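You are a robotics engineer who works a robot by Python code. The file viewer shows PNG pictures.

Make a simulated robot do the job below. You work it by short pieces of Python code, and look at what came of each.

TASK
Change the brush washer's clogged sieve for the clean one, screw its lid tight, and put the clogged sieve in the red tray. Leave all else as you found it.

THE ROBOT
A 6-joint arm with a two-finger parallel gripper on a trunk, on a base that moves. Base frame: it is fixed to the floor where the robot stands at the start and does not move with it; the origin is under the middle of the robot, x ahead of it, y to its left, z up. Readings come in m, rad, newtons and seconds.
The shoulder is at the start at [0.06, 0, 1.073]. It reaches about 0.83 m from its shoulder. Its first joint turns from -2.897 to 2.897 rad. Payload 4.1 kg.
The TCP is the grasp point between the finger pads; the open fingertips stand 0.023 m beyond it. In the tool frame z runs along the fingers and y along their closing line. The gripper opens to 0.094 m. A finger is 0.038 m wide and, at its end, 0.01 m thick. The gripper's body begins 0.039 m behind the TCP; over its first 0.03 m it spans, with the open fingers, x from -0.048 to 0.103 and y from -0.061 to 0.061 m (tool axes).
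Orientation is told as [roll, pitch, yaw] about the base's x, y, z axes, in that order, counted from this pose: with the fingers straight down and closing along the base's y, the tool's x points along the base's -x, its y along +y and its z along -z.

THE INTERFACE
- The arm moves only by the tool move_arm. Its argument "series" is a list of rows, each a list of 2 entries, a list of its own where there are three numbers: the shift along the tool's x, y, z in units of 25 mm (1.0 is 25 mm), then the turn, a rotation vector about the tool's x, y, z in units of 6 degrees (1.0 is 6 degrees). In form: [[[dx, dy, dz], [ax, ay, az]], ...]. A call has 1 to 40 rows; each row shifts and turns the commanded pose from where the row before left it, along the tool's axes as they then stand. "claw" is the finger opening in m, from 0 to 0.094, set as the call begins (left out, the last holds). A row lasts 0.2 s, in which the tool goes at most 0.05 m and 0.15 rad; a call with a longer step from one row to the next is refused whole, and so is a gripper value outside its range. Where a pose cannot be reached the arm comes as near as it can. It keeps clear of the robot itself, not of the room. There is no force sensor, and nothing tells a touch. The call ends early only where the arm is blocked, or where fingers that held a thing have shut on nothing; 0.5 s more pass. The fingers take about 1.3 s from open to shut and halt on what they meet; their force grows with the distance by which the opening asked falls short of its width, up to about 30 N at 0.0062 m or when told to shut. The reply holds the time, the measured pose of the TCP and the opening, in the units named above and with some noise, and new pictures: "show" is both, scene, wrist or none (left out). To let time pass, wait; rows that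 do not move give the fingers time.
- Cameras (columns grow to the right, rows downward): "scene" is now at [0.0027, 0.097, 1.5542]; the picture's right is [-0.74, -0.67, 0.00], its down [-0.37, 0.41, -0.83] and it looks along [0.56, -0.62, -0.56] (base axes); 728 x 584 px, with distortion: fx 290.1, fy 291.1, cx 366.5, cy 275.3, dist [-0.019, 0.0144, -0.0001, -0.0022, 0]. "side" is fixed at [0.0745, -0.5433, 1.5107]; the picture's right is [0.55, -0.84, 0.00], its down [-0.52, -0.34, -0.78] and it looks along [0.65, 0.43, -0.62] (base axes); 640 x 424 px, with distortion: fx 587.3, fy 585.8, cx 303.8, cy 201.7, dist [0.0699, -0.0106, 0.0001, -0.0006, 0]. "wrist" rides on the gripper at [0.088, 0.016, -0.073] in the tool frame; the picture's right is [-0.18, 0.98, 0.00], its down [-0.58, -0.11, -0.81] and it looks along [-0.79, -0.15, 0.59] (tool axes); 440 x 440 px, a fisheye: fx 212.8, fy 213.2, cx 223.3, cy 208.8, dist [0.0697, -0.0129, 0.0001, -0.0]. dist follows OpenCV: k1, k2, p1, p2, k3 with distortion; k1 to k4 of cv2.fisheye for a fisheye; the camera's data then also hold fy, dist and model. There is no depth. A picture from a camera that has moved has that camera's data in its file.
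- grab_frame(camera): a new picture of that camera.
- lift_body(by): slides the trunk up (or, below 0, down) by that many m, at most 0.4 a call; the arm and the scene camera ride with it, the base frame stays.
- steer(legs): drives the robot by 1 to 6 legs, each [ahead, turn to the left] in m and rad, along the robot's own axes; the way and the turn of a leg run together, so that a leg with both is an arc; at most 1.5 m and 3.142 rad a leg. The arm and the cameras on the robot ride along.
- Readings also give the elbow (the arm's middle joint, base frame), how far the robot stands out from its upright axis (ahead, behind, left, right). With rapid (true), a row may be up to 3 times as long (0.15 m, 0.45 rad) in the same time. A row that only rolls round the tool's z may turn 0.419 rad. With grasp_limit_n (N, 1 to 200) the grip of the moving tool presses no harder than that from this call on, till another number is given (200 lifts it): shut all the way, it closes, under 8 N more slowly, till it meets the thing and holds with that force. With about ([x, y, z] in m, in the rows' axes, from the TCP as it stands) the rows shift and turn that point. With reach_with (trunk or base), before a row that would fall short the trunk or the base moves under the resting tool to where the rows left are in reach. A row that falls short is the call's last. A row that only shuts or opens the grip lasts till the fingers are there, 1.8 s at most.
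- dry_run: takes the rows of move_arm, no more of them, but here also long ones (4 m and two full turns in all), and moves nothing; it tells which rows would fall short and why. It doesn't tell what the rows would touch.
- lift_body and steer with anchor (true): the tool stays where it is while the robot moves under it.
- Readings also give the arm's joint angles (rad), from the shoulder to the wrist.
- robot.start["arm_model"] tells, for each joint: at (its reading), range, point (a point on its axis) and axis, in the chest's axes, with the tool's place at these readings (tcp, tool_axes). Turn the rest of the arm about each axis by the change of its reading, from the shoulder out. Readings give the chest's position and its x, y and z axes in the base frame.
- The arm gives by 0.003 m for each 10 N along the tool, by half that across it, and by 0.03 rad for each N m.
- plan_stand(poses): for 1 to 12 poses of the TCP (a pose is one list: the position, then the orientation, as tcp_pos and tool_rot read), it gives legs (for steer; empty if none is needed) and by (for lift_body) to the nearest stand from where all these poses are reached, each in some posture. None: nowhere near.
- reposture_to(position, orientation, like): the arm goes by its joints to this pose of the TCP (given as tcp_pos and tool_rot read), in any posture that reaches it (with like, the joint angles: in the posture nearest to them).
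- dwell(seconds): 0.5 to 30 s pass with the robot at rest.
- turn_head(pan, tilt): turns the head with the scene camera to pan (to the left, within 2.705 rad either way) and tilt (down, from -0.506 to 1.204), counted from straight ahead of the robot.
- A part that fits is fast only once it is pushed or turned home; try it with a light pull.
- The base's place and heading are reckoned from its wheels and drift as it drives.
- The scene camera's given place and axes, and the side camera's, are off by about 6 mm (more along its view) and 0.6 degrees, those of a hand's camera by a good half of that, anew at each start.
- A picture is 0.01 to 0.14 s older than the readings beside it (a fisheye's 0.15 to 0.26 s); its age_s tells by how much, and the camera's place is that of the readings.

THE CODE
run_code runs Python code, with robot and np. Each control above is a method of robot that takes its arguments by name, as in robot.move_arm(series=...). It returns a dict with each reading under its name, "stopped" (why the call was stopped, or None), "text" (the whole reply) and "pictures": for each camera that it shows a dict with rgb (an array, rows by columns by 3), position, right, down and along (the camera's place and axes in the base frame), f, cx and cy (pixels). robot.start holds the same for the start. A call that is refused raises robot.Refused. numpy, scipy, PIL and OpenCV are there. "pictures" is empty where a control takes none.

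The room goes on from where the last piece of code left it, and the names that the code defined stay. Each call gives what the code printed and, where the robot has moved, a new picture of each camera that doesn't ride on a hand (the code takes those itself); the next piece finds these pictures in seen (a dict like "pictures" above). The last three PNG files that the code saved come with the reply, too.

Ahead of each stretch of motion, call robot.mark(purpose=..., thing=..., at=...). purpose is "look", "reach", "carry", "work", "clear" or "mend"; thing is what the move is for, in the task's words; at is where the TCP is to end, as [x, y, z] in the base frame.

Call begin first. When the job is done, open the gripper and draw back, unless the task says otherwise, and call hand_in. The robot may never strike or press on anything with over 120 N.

Request:
begin()

```text
The code runs in /workdir/runs/start0.
t: 0.0
tcp_pos: [0.2469, -0.3515, 1.0844]
tool_rot: [0.0, 0.003, 0.0]
gripper_width: 0.0941
joint angles: [1.079, 0.145, 0.0, 1.89, 0.0, 1.107, -1.079]
elbow: [0.0993, -0.073, 1.374]
trunk travel left (down, up): [-0.503, 0.087]
robot x, y, heading: [-0.001, 0.0021, 0.002]
stands out: [0.299, 0.255, 0.268, 0.412]
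chest position: [0.0005, -0.0006, 1.0755]
chest axes: [[1.0, 0.0, 0.0], [0.0, 1.0, 0.0], [0.0, 0.0, 1.0]]
head pan, tilt: [-0.834, 0.592]
at 0 s; pictures: scene, side
```

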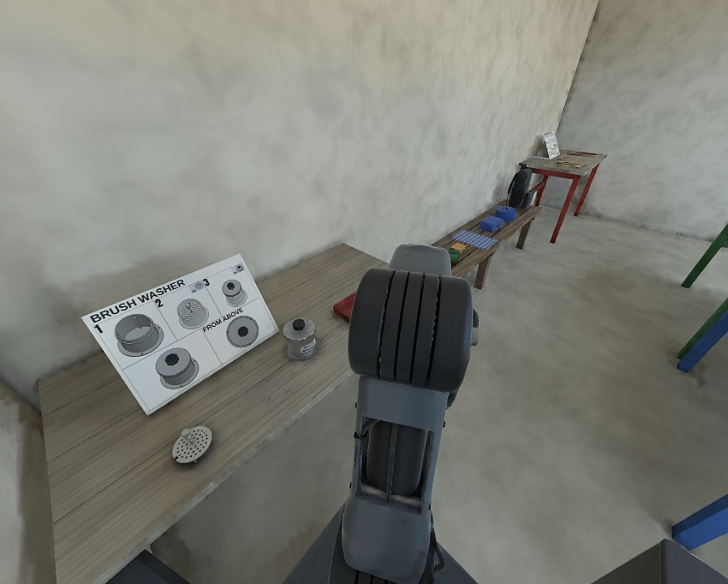

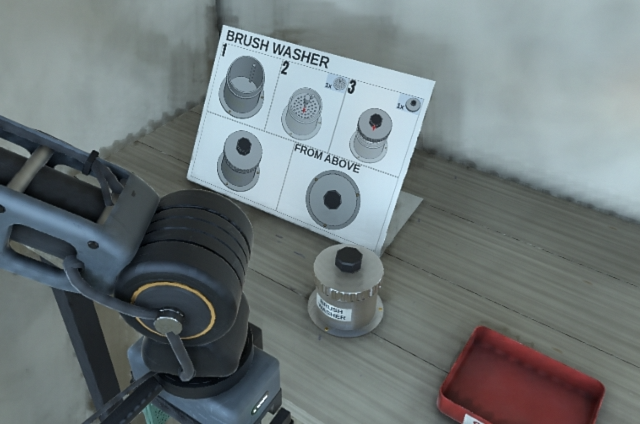

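```python
import cv2, json
from PIL import Image
print(robot.start.keys())
print(robot.start['arm_model'])
print(robot.start['text'])
P={}
for c in ['scene','side','wrist']:
    r=robot.grab_frame(camera=c)
    P[c]=r['pictures'][c]
    print({k:v for k,v in P[c].items() if k!='rgb'})
def crop(p,box,s,name):
    im=Image.fromarray(p['rgb']).crop(box)
    im=im.resize((int(im.width*s),int(im.height*s)),Image.LANCZOS); im.save(name)
crop(P['side'],(180,10,450,270),4,'a.png')
crop(P['scene'],(70,240,370,490),4,'b.png')
crop(P['wrist'],(0,0,440,440),2,'c.png')
```

```text
dict_keys(['stopped', 'text', 't', 'tcp_pos', 'tool_rot', 'gripper_width', 'joint angles', 'elbow', 'trunk travel left (down, up)', 'robot x, y, heading', 'stands out', 'chest position', 'chest axes', 'head pan, tilt', 'pictures', 'arm_model'])
{'at': [1.07914, 0.14486, 0.0, 1.89002, 0.0, 1.10671, -1.07931], 'range': [[-2.86234, 2.86234], [-1.46608, 2.05949], [0.0, 0.0], [0.03491, 2.56563], [-2.86234, 2.86234], [-2.00713, 2.00713], [-3.00197, 3.00197]], 'point': [[0.06, 0.0, -0.1638], [0.06, 0.0, -0.0029], [0.0664, -0.0119, 0.0897], [0.0982, -0.0713, 0.3007], [0.1514, -0.1706, 0.2849], [0.2481, -0.3512, 0.1823], [0.2481, -0.3512, 0.1123]], 'axis': [[0.0, 0.0, -1.0], [0.8816, 0.472, 0.0], [0.0, 0.0, 0.0], [0.8816, 0.472, 0.0], [0.4221, -0.7883, -0.4476], [0.8816, 0.4721, -0.0001], [-0.0001, -0.0001, -1.0]], 'slides': [False, False, False, False, False, False, False], 'tcp': [0.2481, -0.3512, 0.0053], 'tool_axes': [[-1.0, -0.0001, 0.0001], [-0.0001, 1.0, -0.0001], [-0.0001, -0.0001, -1.0]]}
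t: 0.0
tcp_pos: [0.2469, -0.3515, 1.0844]
tool_rot: [0.0, 0.003, 0.0]
gripper_width: 0.0941
joint angles: [1.079, 0.145, 0.0, 1.89, 0.0, 1.107, -1.079]
elbow: [0.0993, -0.073, 1.374]
trunk travel left (down, up): [-0.503, 0.087]
robot x, y, heading: [-0.001, 0.0021, 0.002]
stands out: [0.299, 0.255, 0.268, 0.412]
chest position: [0.0005, -0.0006, 1.0755]
chest axes: [[1.0, 0.0, 0.0], [0.0, 1.0, 0.0], [0.0, 0.0, 1.0]]
head pan, tilt: [-0.834, 0.592]
{'position': array([0.0027, 0.097 , 1.5542]), 'right': array([-0.7412, -0.6713,  0.    ]), 'down': array([-0.374 ,  0.413 , -0.8304]), 'along': array([ 0.5575, -0.6155, -0.5572]), 'f': 290.1, 'cx': 366.5, 'cy': 275.3, 'fy': 291.1, 'dist': array([-0.019 ,  0.0144, -0.0001, -0.0022,  0.    ]), 'model': 'radial', 'age_s': 0.031}
{'position': array([ 0.0745, -0.5433,  1.5107]), 'right': array([ 0.5477, -0.8367,  0.    ]), 'down': array([-0.5211, -0.3411, -0.7823]), 'along': array([ 0.6546,  0.4285, -0.6228]), 'f': 587.3, 'cx': 303.8, 'cy': 201.7, 'fy': 585.8, 'dist': array([ 0.0699, -0.0106,  0.0001, -0.0006,  0.    ]), 'model': 'radial', 'age_s': 0.101}
{'position': array([ 0.1605, -0.3347,  1.156 ]), 'right': array([ 1.849e-01,  9.827e-01, -6.000e-04]), 'down': array([ 0.5823, -0.1091,  0.8056]), 'along': array([ 0.7916, -0.1493, -0.5925]), 'f': 212.8, 'cx': 223.3, 'cy': 208.8, 'fy': 213.2, 'dist': array([ 0.0697, -0.0129,  0.0001, -0.    ]), 'model': 'fisheye', 'age_s': 0.249}
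at 0 s; pictures: a.png, b.png, c.png
```

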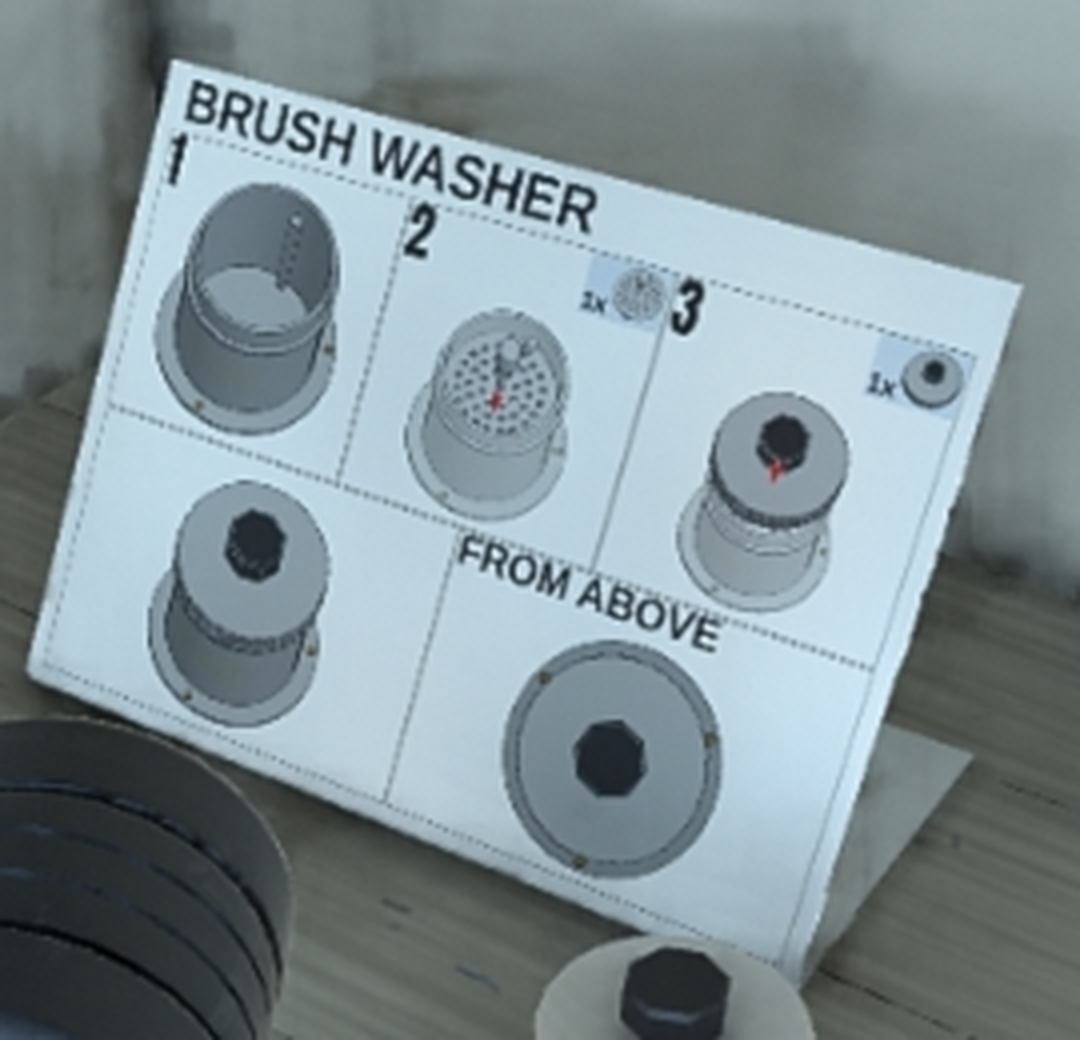

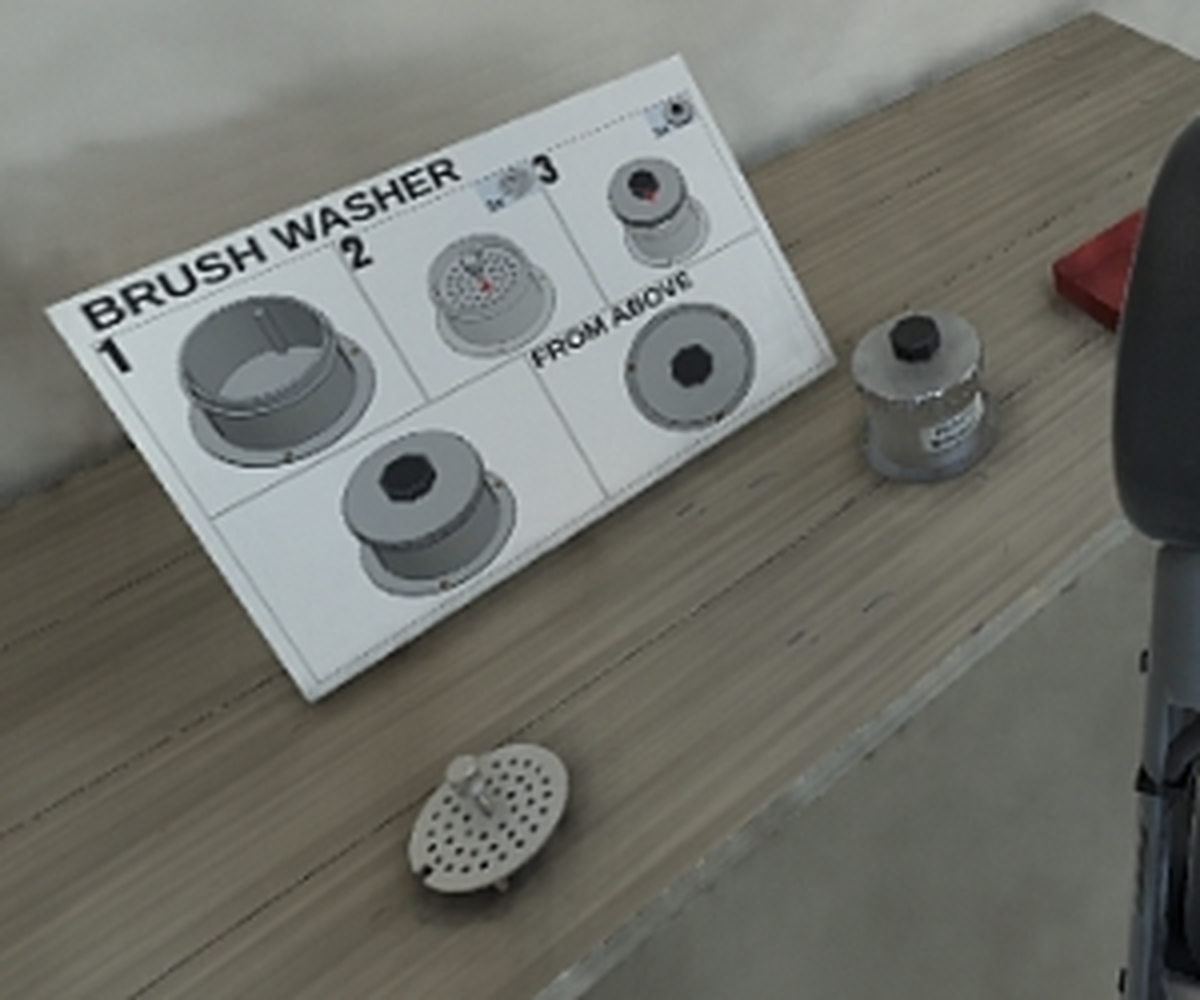

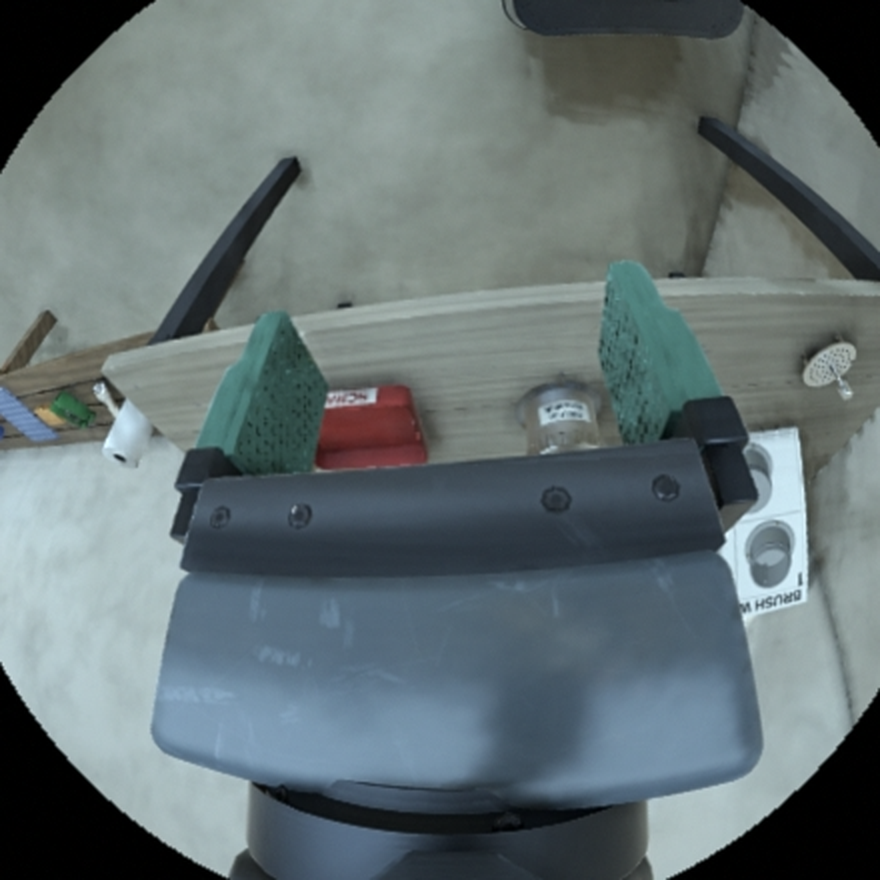

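```python
def KD(p):
    return np.array([[p['f'],0,p['cx']],[0,p['fy'],p['cy']],[0,0,1.]]), np.array(p['dist'],float)
def RC(p):
    M=np.array([p['right'],p['down'],p['along']],float).T
    U,_,Vt=np.linalg.svd(M); return U@Vt
def ray(p,u,v):
    K,D=KD(p); a=np.array([[[u,v]]],float)
    if p['model']=='fisheye': n=cv2.fisheye.undistortPoints(a,K,D)[0,0]
    else: n=cv2.undistortPoints(a,K,D)[0,0]
    d=RC(p)@np.array([n[0],n[1],1.]); return np.array(p['position'],float), d/np.linalg.norm(d)
def proj(p,X):
    X=np.atleast_2d(np.array(X,float)); K,D=KD(p)
    c=(X-p['position'])@RC(p)
    if p['model']=='fisheye': o=cv2.fisheye.projectPoints(c[:,None,:].copy(),np.zeros(3),np.zeros(3),K,D)[0]
    else: o=cv2.projectPoints(c,np.zeros(3),np.zeros(3),K,D)[0]
    return o.reshape(-1,2)
def onz(p,u,v,z):
    o,d=ray(p,u,v); return o+d*(z-o[2])/d[2]
def tri(*obs):
    A=np.zeros((3,3));b=np.zeros(3);rs=[]
    for p,u,v in obs:
        o,d=ray(p,u,v); M=np.eye(3)-np.outer(d,d); A+=M;b+=M@o; rs.append((o,M))
    X=np.linalg.solve(A,b); return X,[round(float(np.linalg.norm(M@(X-o))),4) for o,M in rs]
def avg(cam,n=8):
    ps=[robot.grab_frame(camera=cam)['pictures'][cam] for i in range(n)]
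    p=dict(ps[-1]); p['rgb']=np.mean([q['rgb'].astype(float) for q in ps],0).round().astype(np.uint8)
    for k in ['position','right','down','along']: p[k]=np.mean([q[k] for q in ps],0)
    return p
from PIL import ImageDraw
def zoom(p,box,s,name,pts=None,lines=None,step=10,gain=1.0):
    a=np.clip(p['rgb'].astype(float)*gain,0,255).astype(np.uint8)
    im=Image.fromarray(a).crop(box)
    im=im.resize((int(im.width*s),int(im.height*s)),Image.BICUBIC); d=ImageDraw.Draw(im)
    f=lambda u,v:((u+.5-box[0])*s,(v+.5-box[1])*s)
    for u in range((box[0]//step+1)*step,box[2],step):
        x=f(u,0)[0]; d.line([x,0,x,8],fill=(255,255,0)); d.text((x+2,8),str(u),fill=(255,255,0))
    for v in range((box[1]//step+1)*step,box[3],step):
        y=f(0,v)[1]; d.line([0,y,8,y],fill=(255,255,0)); d.text((10,y-5),str(v),fill=(255,255,0))
    if pts is not None:
        for u,v in pts:
            x,y=f(u,v); d.ellipse([x-1.2,y-1.2,x+1.2,y+1.2],fill=(255,0,0))
    if lines is not None:
        for L in lines: d.line([f(u,v) for u,v in L],fill=(0,255,0))
    im.save(name)
np.set_printoptions(precision=4,suppress=True)
S0=avg('scene');D0=avg('side');W0=avg('wrist')
zoom(D0,(295,230,400,345),9,'a.png')
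zoom(S0,(270,305,335,370),14,'b.png')
zoom(S0,(160,412,225,477),14,'c.png')
```

```text
at 0 s; pictures: a.png, b.png, c.png
```

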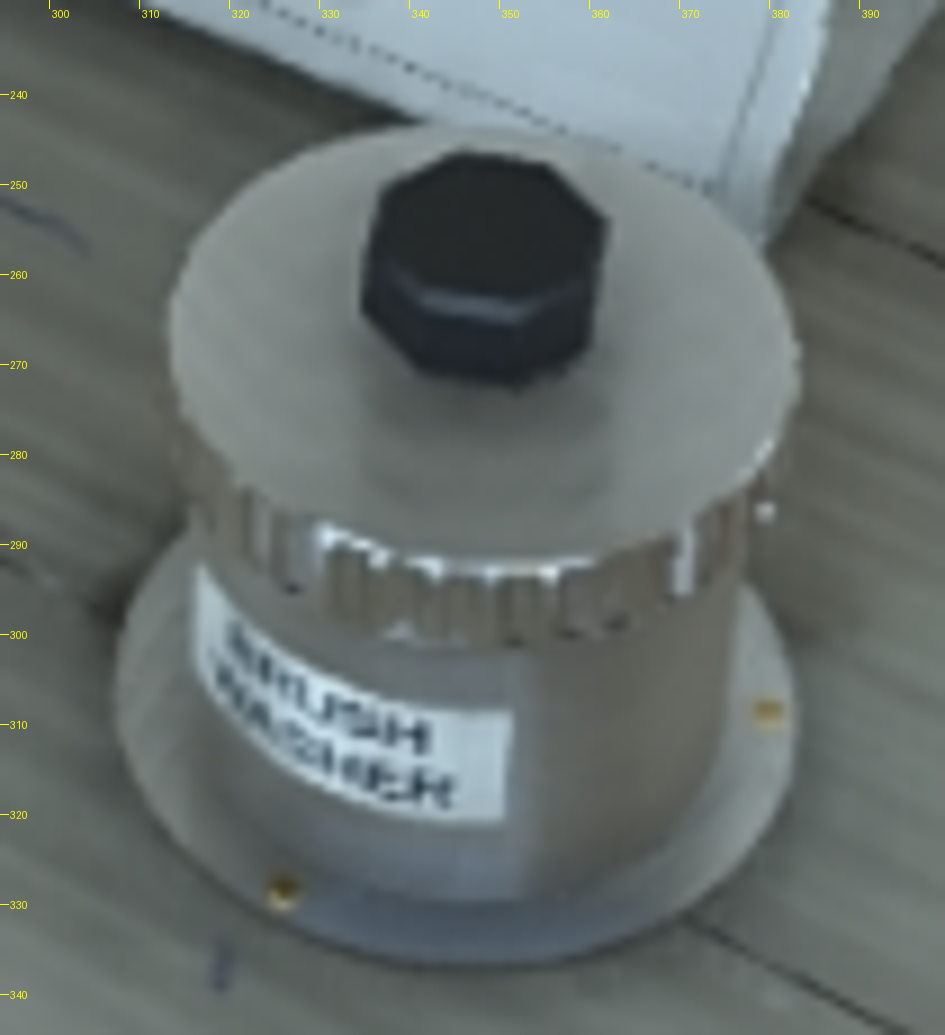

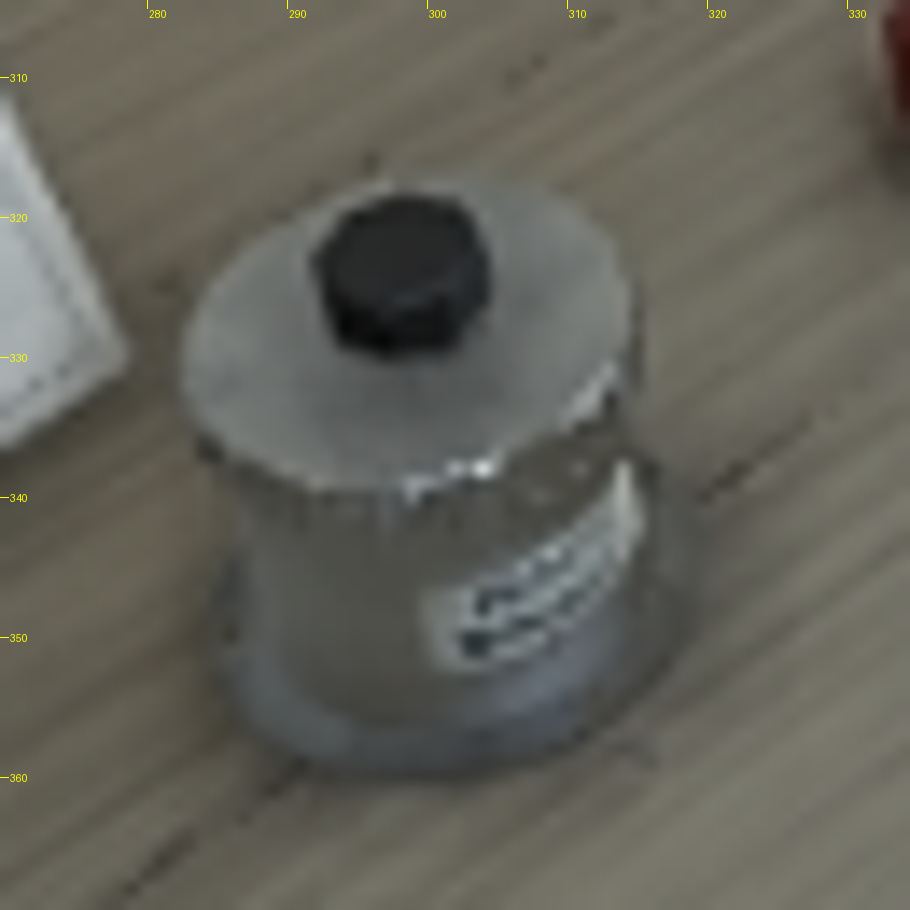

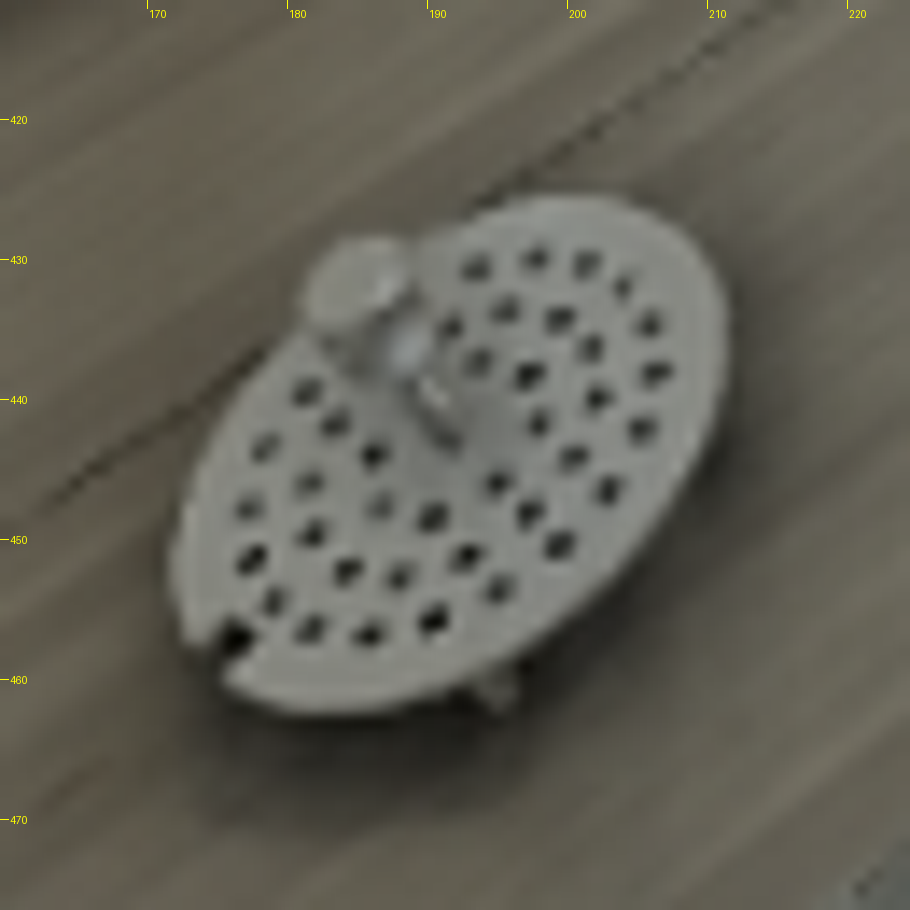

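```python
zoom(W0,(245,170,315,240),13,'a.png')
zoom(W0,(380,155,440,225),13,'b.png')
zoom(D0,(420,310,620,424),5,'c.png')
print('knob top',tri((D0,348.8,254.2),(S0,298.2,322.3)))
print('lid top',tri((D0,348.3,267.4),(S0,298.6,328.2)))
print('label lo r',tri((D0,350.3,320.7),(W0,269.5,202.5)))
print('sign tl',tri((D0,222.8,24.5),(S0,81.3,316.6)))
print('sign tr',tri((D0,435,80.7),(S0,239.5,253.1)))
print('sign bl',tri((D0,186.5,177),(S0,147.8,414.5)))
print('sign br',tri((D0,379,256),(S0,278.6,330.5)))
```

```text
knob top (array([ 0.621 , -0.2612,  0.9227]), [0.0036, 0.0036])
lid top (array([ 0.6236, -0.2608,  0.8948]), [0.0027, 0.0027])
label lo r (array([ 0.5778, -0.2962,  0.8432]), [0.0037, 0.0037])
sign tl (array([0.8848, 0.1697, 1.0772]), [0.0057, 0.0057])
sign tr (array([ 0.9   , -0.2501,  1.0732]), [0.0049, 0.0049])
sign bl (array([0.7307, 0.1657, 0.8202]), [0.0058, 0.0058])
sign br (array([ 0.7504, -0.2522,  0.8093]), [0.0047, 0.0047])
at 0 s; pictures: a.png, b.png, c.png
```

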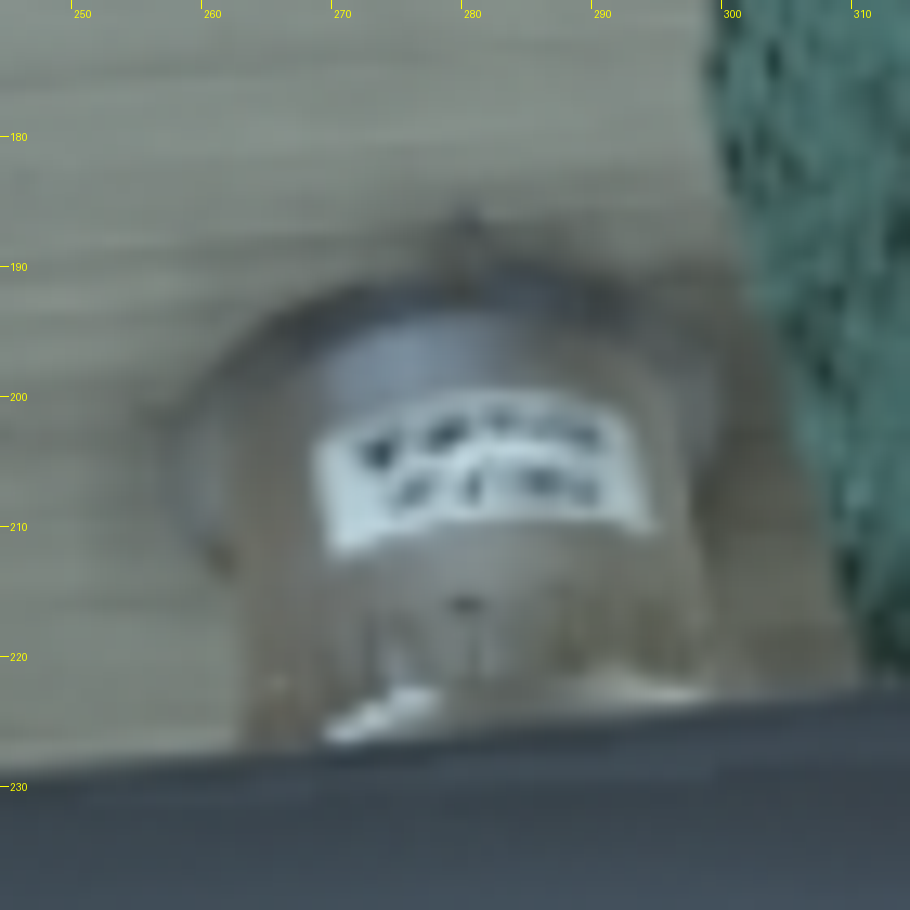

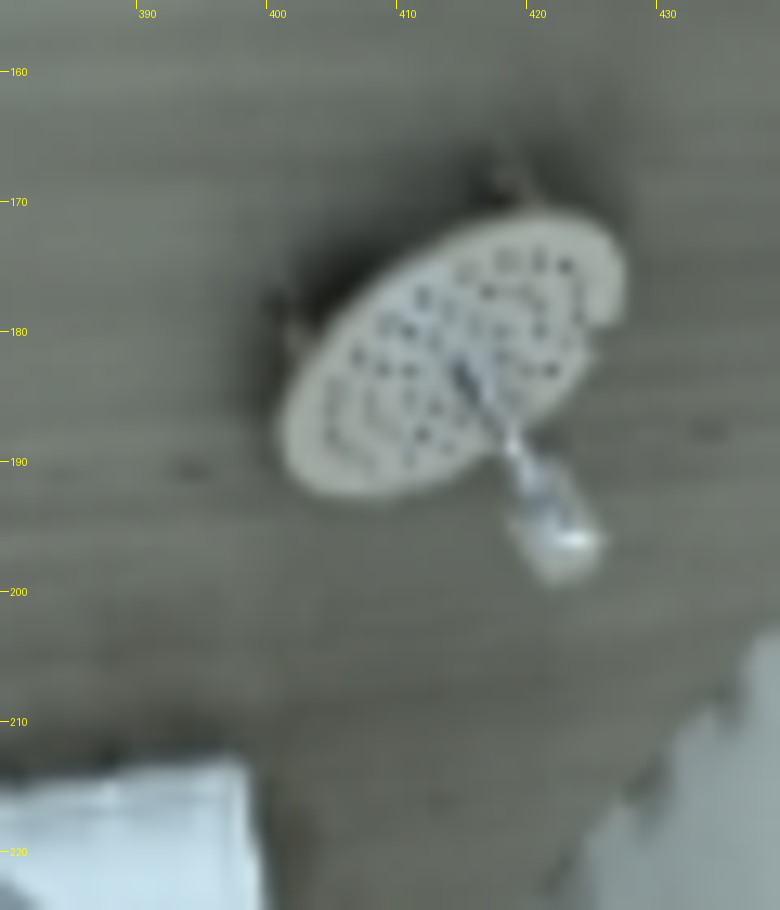

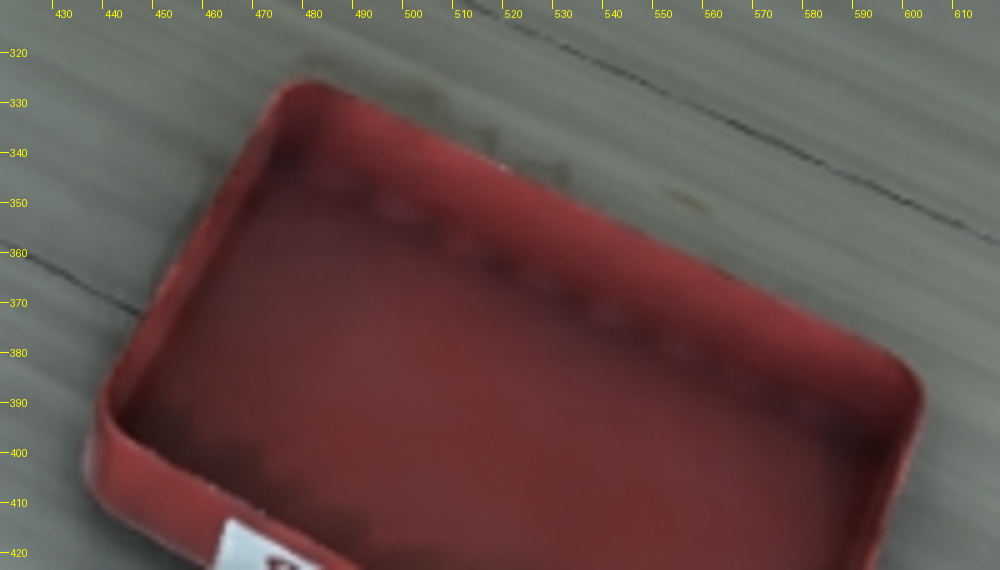

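```python
print('sieve knob top',tri((W0,422.3,197.3),(S0,185.0,431.7)))
print('sieve centre',tri((W0,414.5,182),(S0,191.6,443.4)))
print('notch',tri((W0,425.2,180.4),(S0,175.5,457.6)))
zt=0.81
for n,(u,v) in dict(tl=(479,323),tr=(608,384),bl=(438,394)).items(): print('tray',n,onz(D0,u,v,zt+0.035))
print('tray bottom',onz(D0,438,409,zt))
for uv in [(313.3,266),(383.3,269),(348,243.3),(348,292)]: print('lid',onz(D0,*uv,0.895))
for uv in [(307.3,307),(383,309),(345,337)]: print('flange',onz(D0,*uv,zt))
kn=[(345.3,246.3),(355,247.6),(362,253.5),(360.3,259.5),(351.8,263),(341.5,261.6),(335.3,256.3),(337,250)]
K_=np.array([onz(D0,*uv,0.9227) for uv in kn]); c=K_.mean(0);print(c)
for k in K_: print(np.linalg.norm(k-c),np.degrees(np.arctan2(*(k-c)[[1,0]])))
for uv in [(105,583),(352,372),(38,380),(343,243)]: print('table',onz(S0,*uv,zt))
for uv in [(171.5,452),(211.5,436),(200,425.3),(183,462.3),(175.5,457.6)]: print('sieve',onz(S0,*uv,0.83))
zoom(D0,(210,45,280,125),12,'a.png');zoom(D0,(272,70,355,150),12,'b.png');zoom(S0,(105,290,220,370),9,'c.png')
```

```text
sieve knob top (array([0.5594, 0.1134, 0.883 ]), [0.0073, 0.0073])
sieve centre (array([0.5578, 0.1155, 0.8328]), [0.0064, 0.0064])
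notch (array([0.5518, 0.1528, 0.8348]), [0.0071, 0.0071])
tray tl [ 0.6775 -0.449   0.845 ]
tray tr [ 0.6727 -0.6201  0.845 ]
tray bl [ 0.5369 -0.4458  0.845 ]
tray bottom [ 0.5404 -0.4494  0.81  ]
lid [ 0.6013 -0.2153  0.895 ]
lid [ 0.6525 -0.3045  0.895 ]
lid [ 0.6725 -0.2335  0.895 ]
lid [ 0.5845 -0.2839  0.895 ]
flange [ 0.5927 -0.2106  0.81  ]
flange [ 0.6539 -0.3111  0.81  ]
flange [ 0.5746 -0.2889  0.81  ]
[ 0.6249 -0.2601  0.9227]
0.018056144738153403 44.865773767177814
0.01816223871399606 -1.620387047334694
0.019773864576884417 -49.713635497135975
0.019045692522465928 -88.36853499643249
0.01747903173821675 -134.8007140575788
0.01793200035266412 176.02414986706992
0.01950536494386068 133.3595865096291
0.01888775641576125 92.07367223670242
table [0.4338 0.3094 0.81  ]
table [ 0.4223 -0.2999  0.81  ]
table [1.0967 0.3459 0.81  ]
table [ 1.0572 -0.8743  0.81  ]
sieve [0.567  0.1566 0.83  ]
sieve [0.5342 0.0775 0.83  ]
sieve [0.5825 0.0853 0.83  ]
sieve [0.5234 0.1471 0.83  ]
sieve [0.5468 0.1548 0.83  ]
at 0 s; pictures: a.png, b.png, c.png
```

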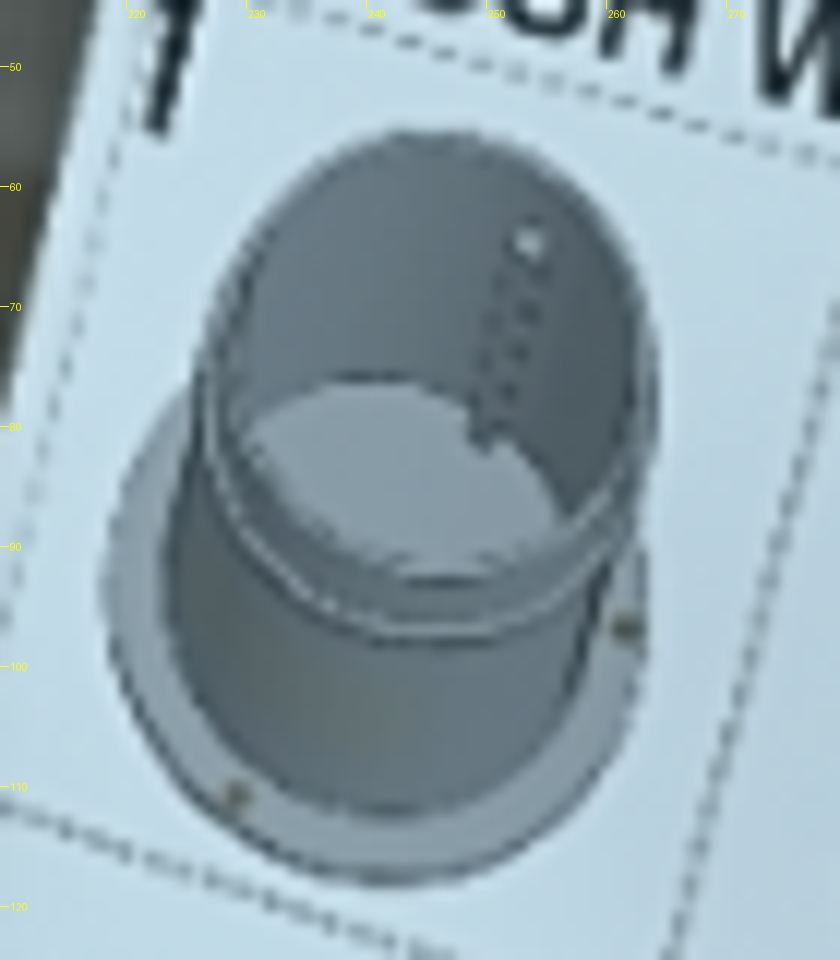

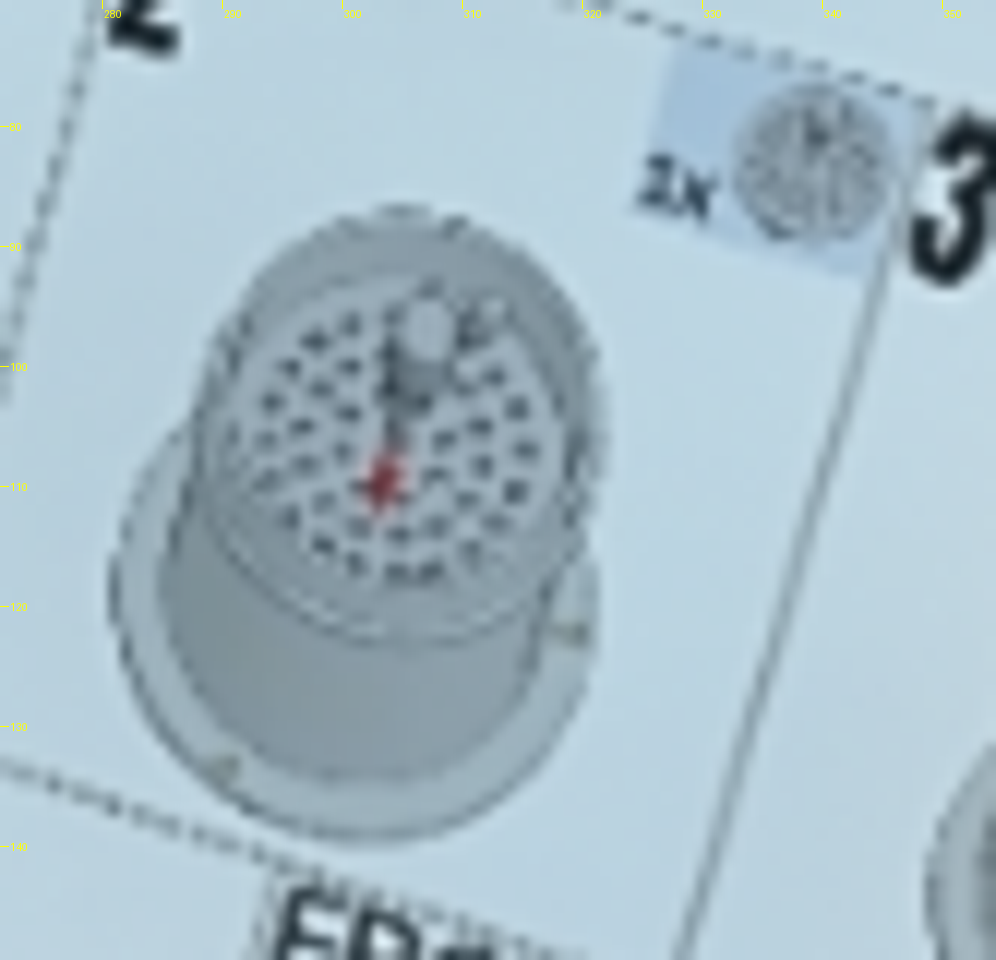

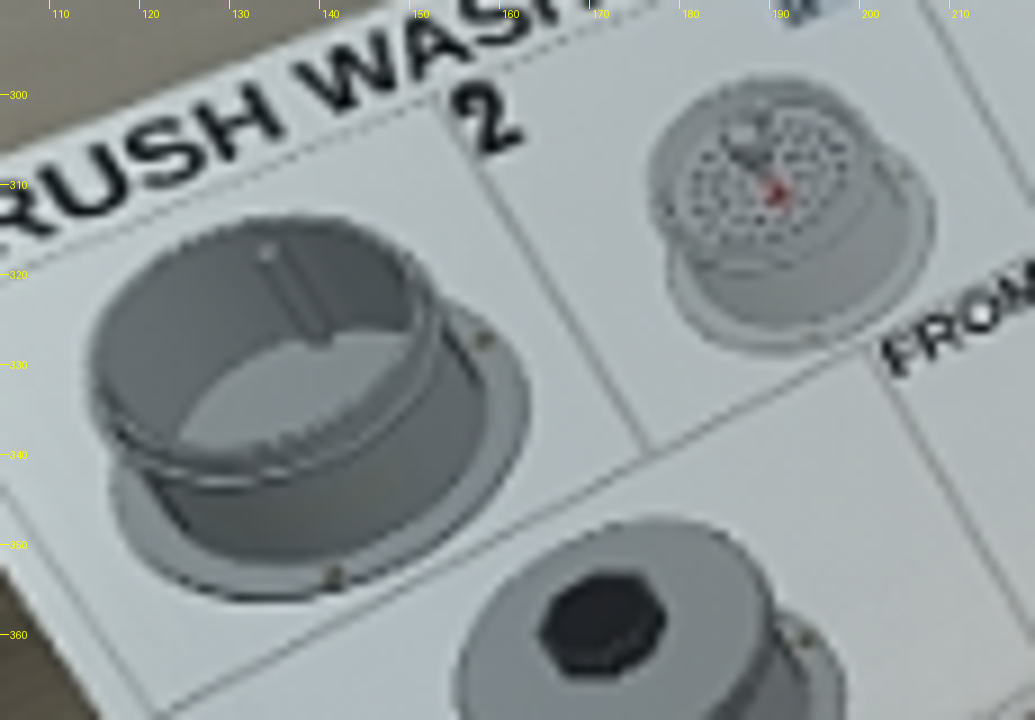

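```python
from scipy.spatial.transform import Rotation as Rot
R0=np.diag([-1.,1,-1])
def RR(rpy): return Rot.from_euler('xyz',rpy).as_matrix()@R0
def Ryaw(deg): return RR([0,0,np.radians(deg)])
rs=[robot.grab_frame(camera='wrist') for i in range(10)]
print(rs[0].keys()); print(rs[0]['text'])
print(np.array([r['pictures']['wrist']['position'] for r in rs]))
print(np.array([r['pictures']['wrist']['along'] for r in rs]))
if 'tcp_pos' in rs[0]:
    print(np.array([list(r['tcp_pos'])+list(r['tool_rot']) for r in rs]))
def rows_from(p,R,poses):
    out=[]
    for q,Q in poses:
        out.append([list(map(float,R.T@(q-p)/0.025)),list(map(float,np.degrees(Rot.from_matrix(R.T@Q).as_rotvec())/6))]); p,R=q,Q
    return out
p0=np.array(robot.start['tcp_pos']);
poses=[(p0+(np.array([0.623,-0.26,0.99])-p0)*s,Ryaw(-159*s)) for s in np.linspace(0,1,21)[1:]]
poses+=[(np.array([0.623,-0.26,0.92]),Ryaw(-159))]+[(np.array([0.623,-0.26,0.92]),Ryaw(a)) for a in np.linspace(-159,145,15)[1:]]
print(robot.dry_run(series=rows_from(p0,Ryaw(0),poses))['text'])
```

```text
dict_keys(['stopped', 'text', 'taken', 'pictures'])
taken
[[ 0.1605 -0.3347  1.156 ]
 [ 0.1605 -0.3347  1.156 ]
 [ 0.1605 -0.3347  1.156 ]
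 [ 0.1605 -0.3347  1.156 ]
 [ 0.1605 -0.3347  1.156 ]
 [ 0.1605 -0.3347  1.156 ]
 [ 0.1605 -0.3347  1.156 ]
 [ 0.1605 -0.3347  1.156 ]
 [ 0.1605 -0.3347  1.156 ]
 [ 0.1605 -0.3347  1.156 ]]
[[ 0.7916 -0.1493 -0.5925]
 [ 0.7916 -0.1493 -0.5925]
 [ 0.7916 -0.1493 -0.5925]
 [ 0.7916 -0.1493 -0.5925]
 [ 0.7916 -0.1493 -0.5925]
 [ 0.7916 -0.1493 -0.5925]
 [ 0.7916 -0.1493 -0.5925]
 [ 0.7916 -0.1493 -0.5925]
 [ 0.7916 -0.1493 -0.5925]
 [ 0.7916 -0.1493 -0.5925]]
every row is in reach
at 0 s; pictures: scene, side
```

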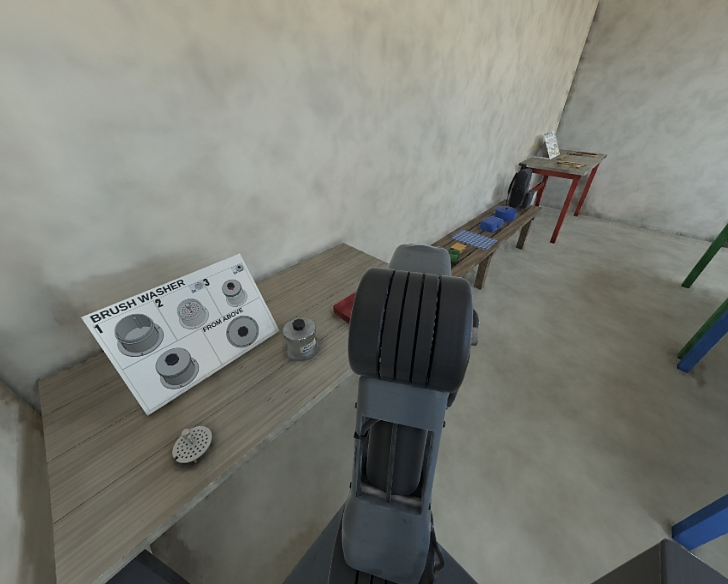

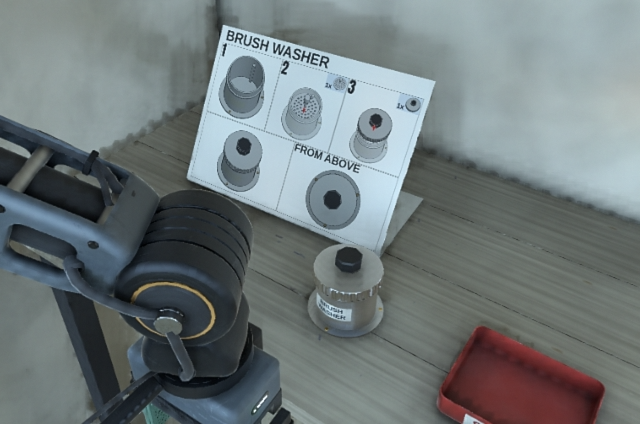

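```python
class St: pass
C=St(); C.p=p0.copy(); C.yaw=0.0; C.R=Ryaw(0); C.log=[]
def run(poses,claw=None,**kw):
    rows=rows_from(C.p,C.R,[(q,Ryaw(y)) for q,y in poses])
    if claw is not None: kw['claw']=claw
    r=robot.move_arm(series=rows,**kw)
    C.p=np.array(poses[-1][0],float); C.yaw=poses[-1][1]; C.R=Ryaw(C.yaw); C.r=r
    C.log.append((C.p.copy(),C.yaw,r))
    print('cmd',C.p,round(C.yaw,2),'| meas',np.array(r['tcp_pos']),np.degrees(r['tool_rot']).round(2),'w',r['gripper_width'],'q',r['joint angles'],'chest',r['chest position'],'t',r['t'],'stopped',r['stopped'])
    return r
def path(wps,v=0.035,w=8.0):
    # wps: list of (pos,yaw); straight legs
    out=[];p,y=C.p,C.yaw
    for wp in wps:
        q,Y=np.array(wp[0],float),wp[1]; vv=wp[2] if len(wp)>2 else v
        n=max(1,int(np.ceil(max(np.linalg.norm(q-p)/vv,abs(Y-y)/w))))
        out+=[(p+(q-p)*k/n,y+(Y-y)*k/n) for k in range(1,n+1)]; p,y=q,Y
    return out
def shot(cam,n=6):
    p=avg(cam,n); p['cmd']=(C.p.copy(),C.yaw); p['meas']=(np.array(C.r['tcp_pos']),np.array(C.r['tool_rot'])); p['w']=C.r['gripper_width']; return p
robot.mark(purpose='reach',thing="brush washer's lid",at=[0.623,-0.26,0.922])
r=run(path([((0.585,-0.268,1.0),-95)]),claw=0.06)
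W1=shot('wrist'); D1=shot('side'); S1=shot('scene')
zoom(W1,(0,0,440,440),2.3,'a.png',step=20,pts=proj(W1,[[0.623,-0.2605,0.923]]))
```

```text
cmd [ 0.585 -0.268  1.   ] -95.0 | meas [ 0.5869 -0.2666  0.9988] [  0.     0.   -94.94] w 0.0597 q [0.469, 0.857, 0.0, 1.049, -0.002, 1.236, 1.189] chest [0.0005, -0.0006, 1.0755] t 3.6 stopped None
at 4 s; pictures: scene, side, a.png
```

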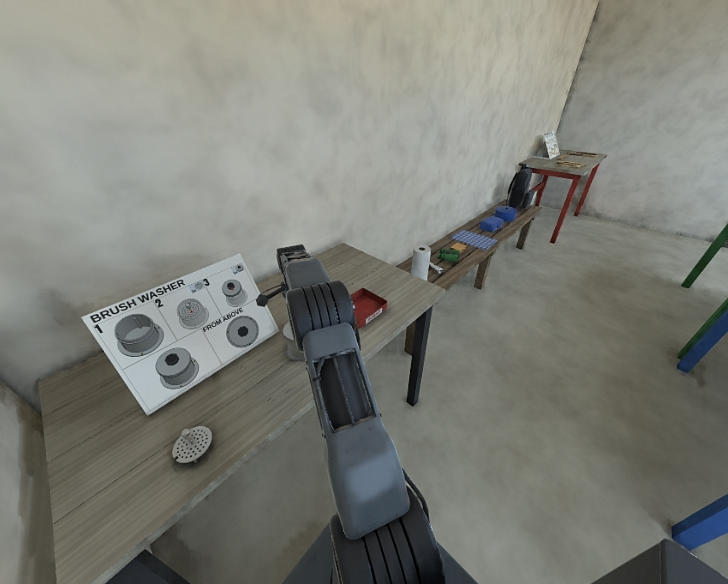

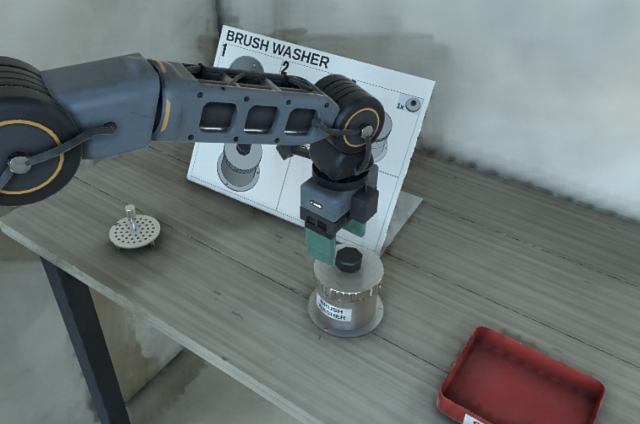

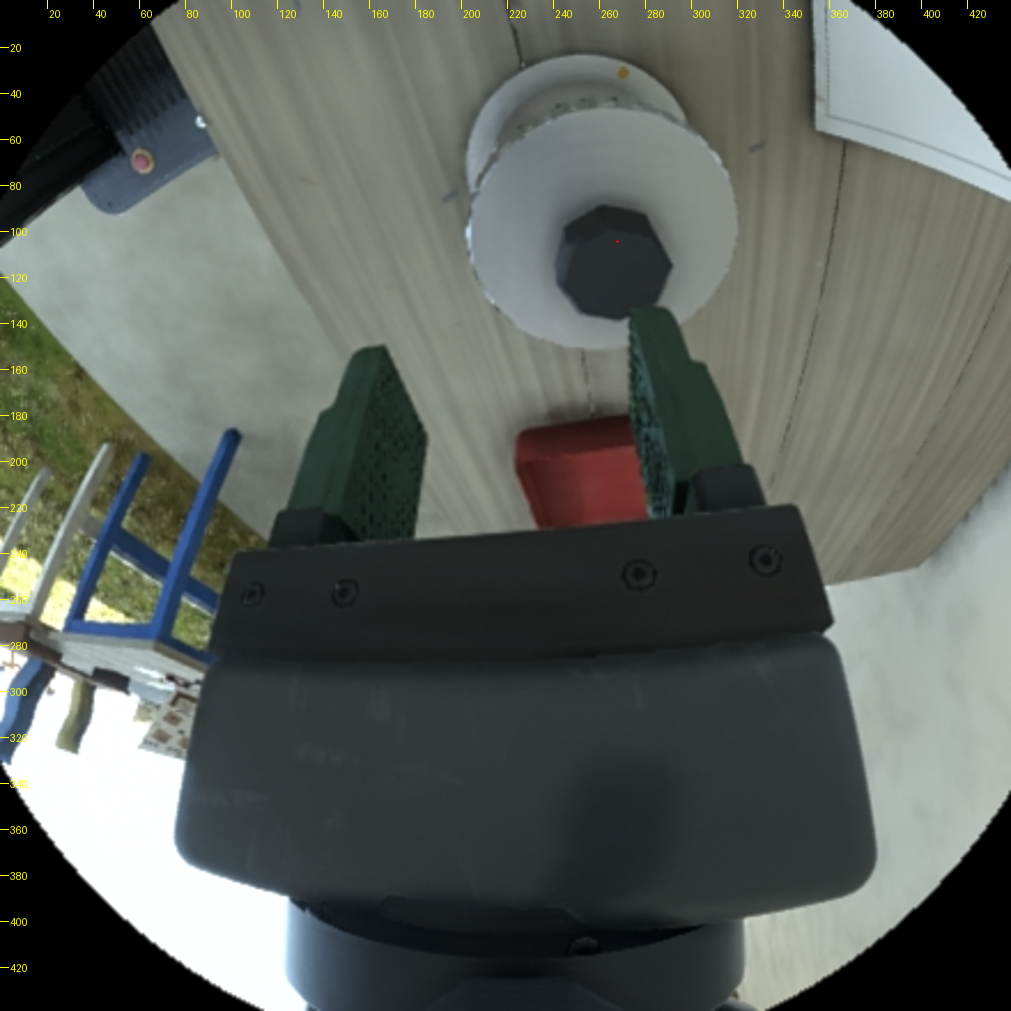

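```python
AM=robot.start['arm_model']
def fk(r):
    q=np.array(r['joint angles']); T=np.eye(4)
    for i in range(7):
        a=np.array(AM['axis'][i]); 
        if np.linalg.norm(a)<.5: continue
        a=a/np.linalg.norm(a); pt=np.array(AM['point'][i]); Ri=Rot.from_rotvec(a*(q[i]-AM['at'][i])).as_matrix()
        Ti=np.eye(4);Ti[:3,:3]=Ri;Ti[:3,3]=pt-Ri@pt; T=T@Ti
    p=T[:3,:3]@np.array(AM['tcp'])+T[:3,3]+np.array(r['chest position']); R=T[:3,:3]@np.array(AM['tool_axes']).T
    return p,np.degrees(Rot.from_matrix(R@R0).as_euler('xyz'))
print(fk(robot.start),fk(r)); print(r['text'])
for W,m in [(W0,(p0,np.array(robot.start['tool_rot']))),(W1,W1['meas'])]:
    Rm=RR(m[1]); print(Rm.T@(W['position']-m[0]), (Rm.T@RC(W)).T.ravel())
print(tri((W1,266.5,116.5),(D0,348.8,254.2)),tri((W1,266.5,116.5),(S0,298.2,322.3)))
def tips(p,R,w):
    return np.array([p+R@np.array([sx*0.019,sy*(w/2+t),0.023]) for sy in(-1,1) for sx in (1,-1) for t in (0,0.01)])
T=tips(W1['meas'][0],RR(W1['meas'][1]),W1['w'])
zoom(W1,(195,15,330,160),7,'a.png',pts=proj(W1,T),gain=1.5)
zoom(W1,(110,120,340,250),5,'b.png',pts=proj(W1,T),gain=1.5)
zoom(D1,(290,190,390,280),10,'c.png',pts=proj(D1,T),gain=1.5)
```

```text
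(array([ 0.2486, -0.3517,  1.0808]), array([ 0.015 ,  0.0168, -0.004 ])) (array([ 0.5863, -0.2674,  0.9959]), array([ -0.0631,  -0.1003, -94.9635]))
t: 3.6
tcp_pos: [0.5869, -0.2666, 0.9988]
tool_rot: [0.0, 0.0, -1.657]
gripper_width: 0.0597
joint angles: [0.469, 0.857, 0.0, 1.049, -0.002, 1.236, 1.189]
elbow: [0.2912, -0.1173, 1.2493]
joints allow a turn about the tool's z of: [1.745, -4.189]
trunk travel left (down, up): [-0.503, 0.087]
robot x, y, heading: [-0.001, 0.0021, 0.002]
stands out: [0.636, 0.255, 0.268, 0.317]
chest position: [0.0005, -0.0006, 1.0755]
chest axes: [[1.0, 0.0, 0.0], [0.0, 1.0, 0.0], [0.0, 0.0, 1.0]]
head pan, tilt: [-0.834, 0.592]
[ 0.0866  0.0168 -0.0713] [-0.1849  0.9828  0.     -0.5799 -0.1091 -0.8073 -0.7934 -0.1493  0.5901]
[ 0.0865  0.0162 -0.073 ] [-0.1854  0.9827 -0.0003 -0.5798 -0.1096 -0.8074 -0.7934 -0.1495  0.59  ]
(array([ 0.6191, -0.2646,  0.9314]), [0.0011, 0.0011]) (array([ 0.6203, -0.2663,  0.9209]), [0.0047, 0.0047])
at 4 s; pictures: a.png, b.png, c.png
```

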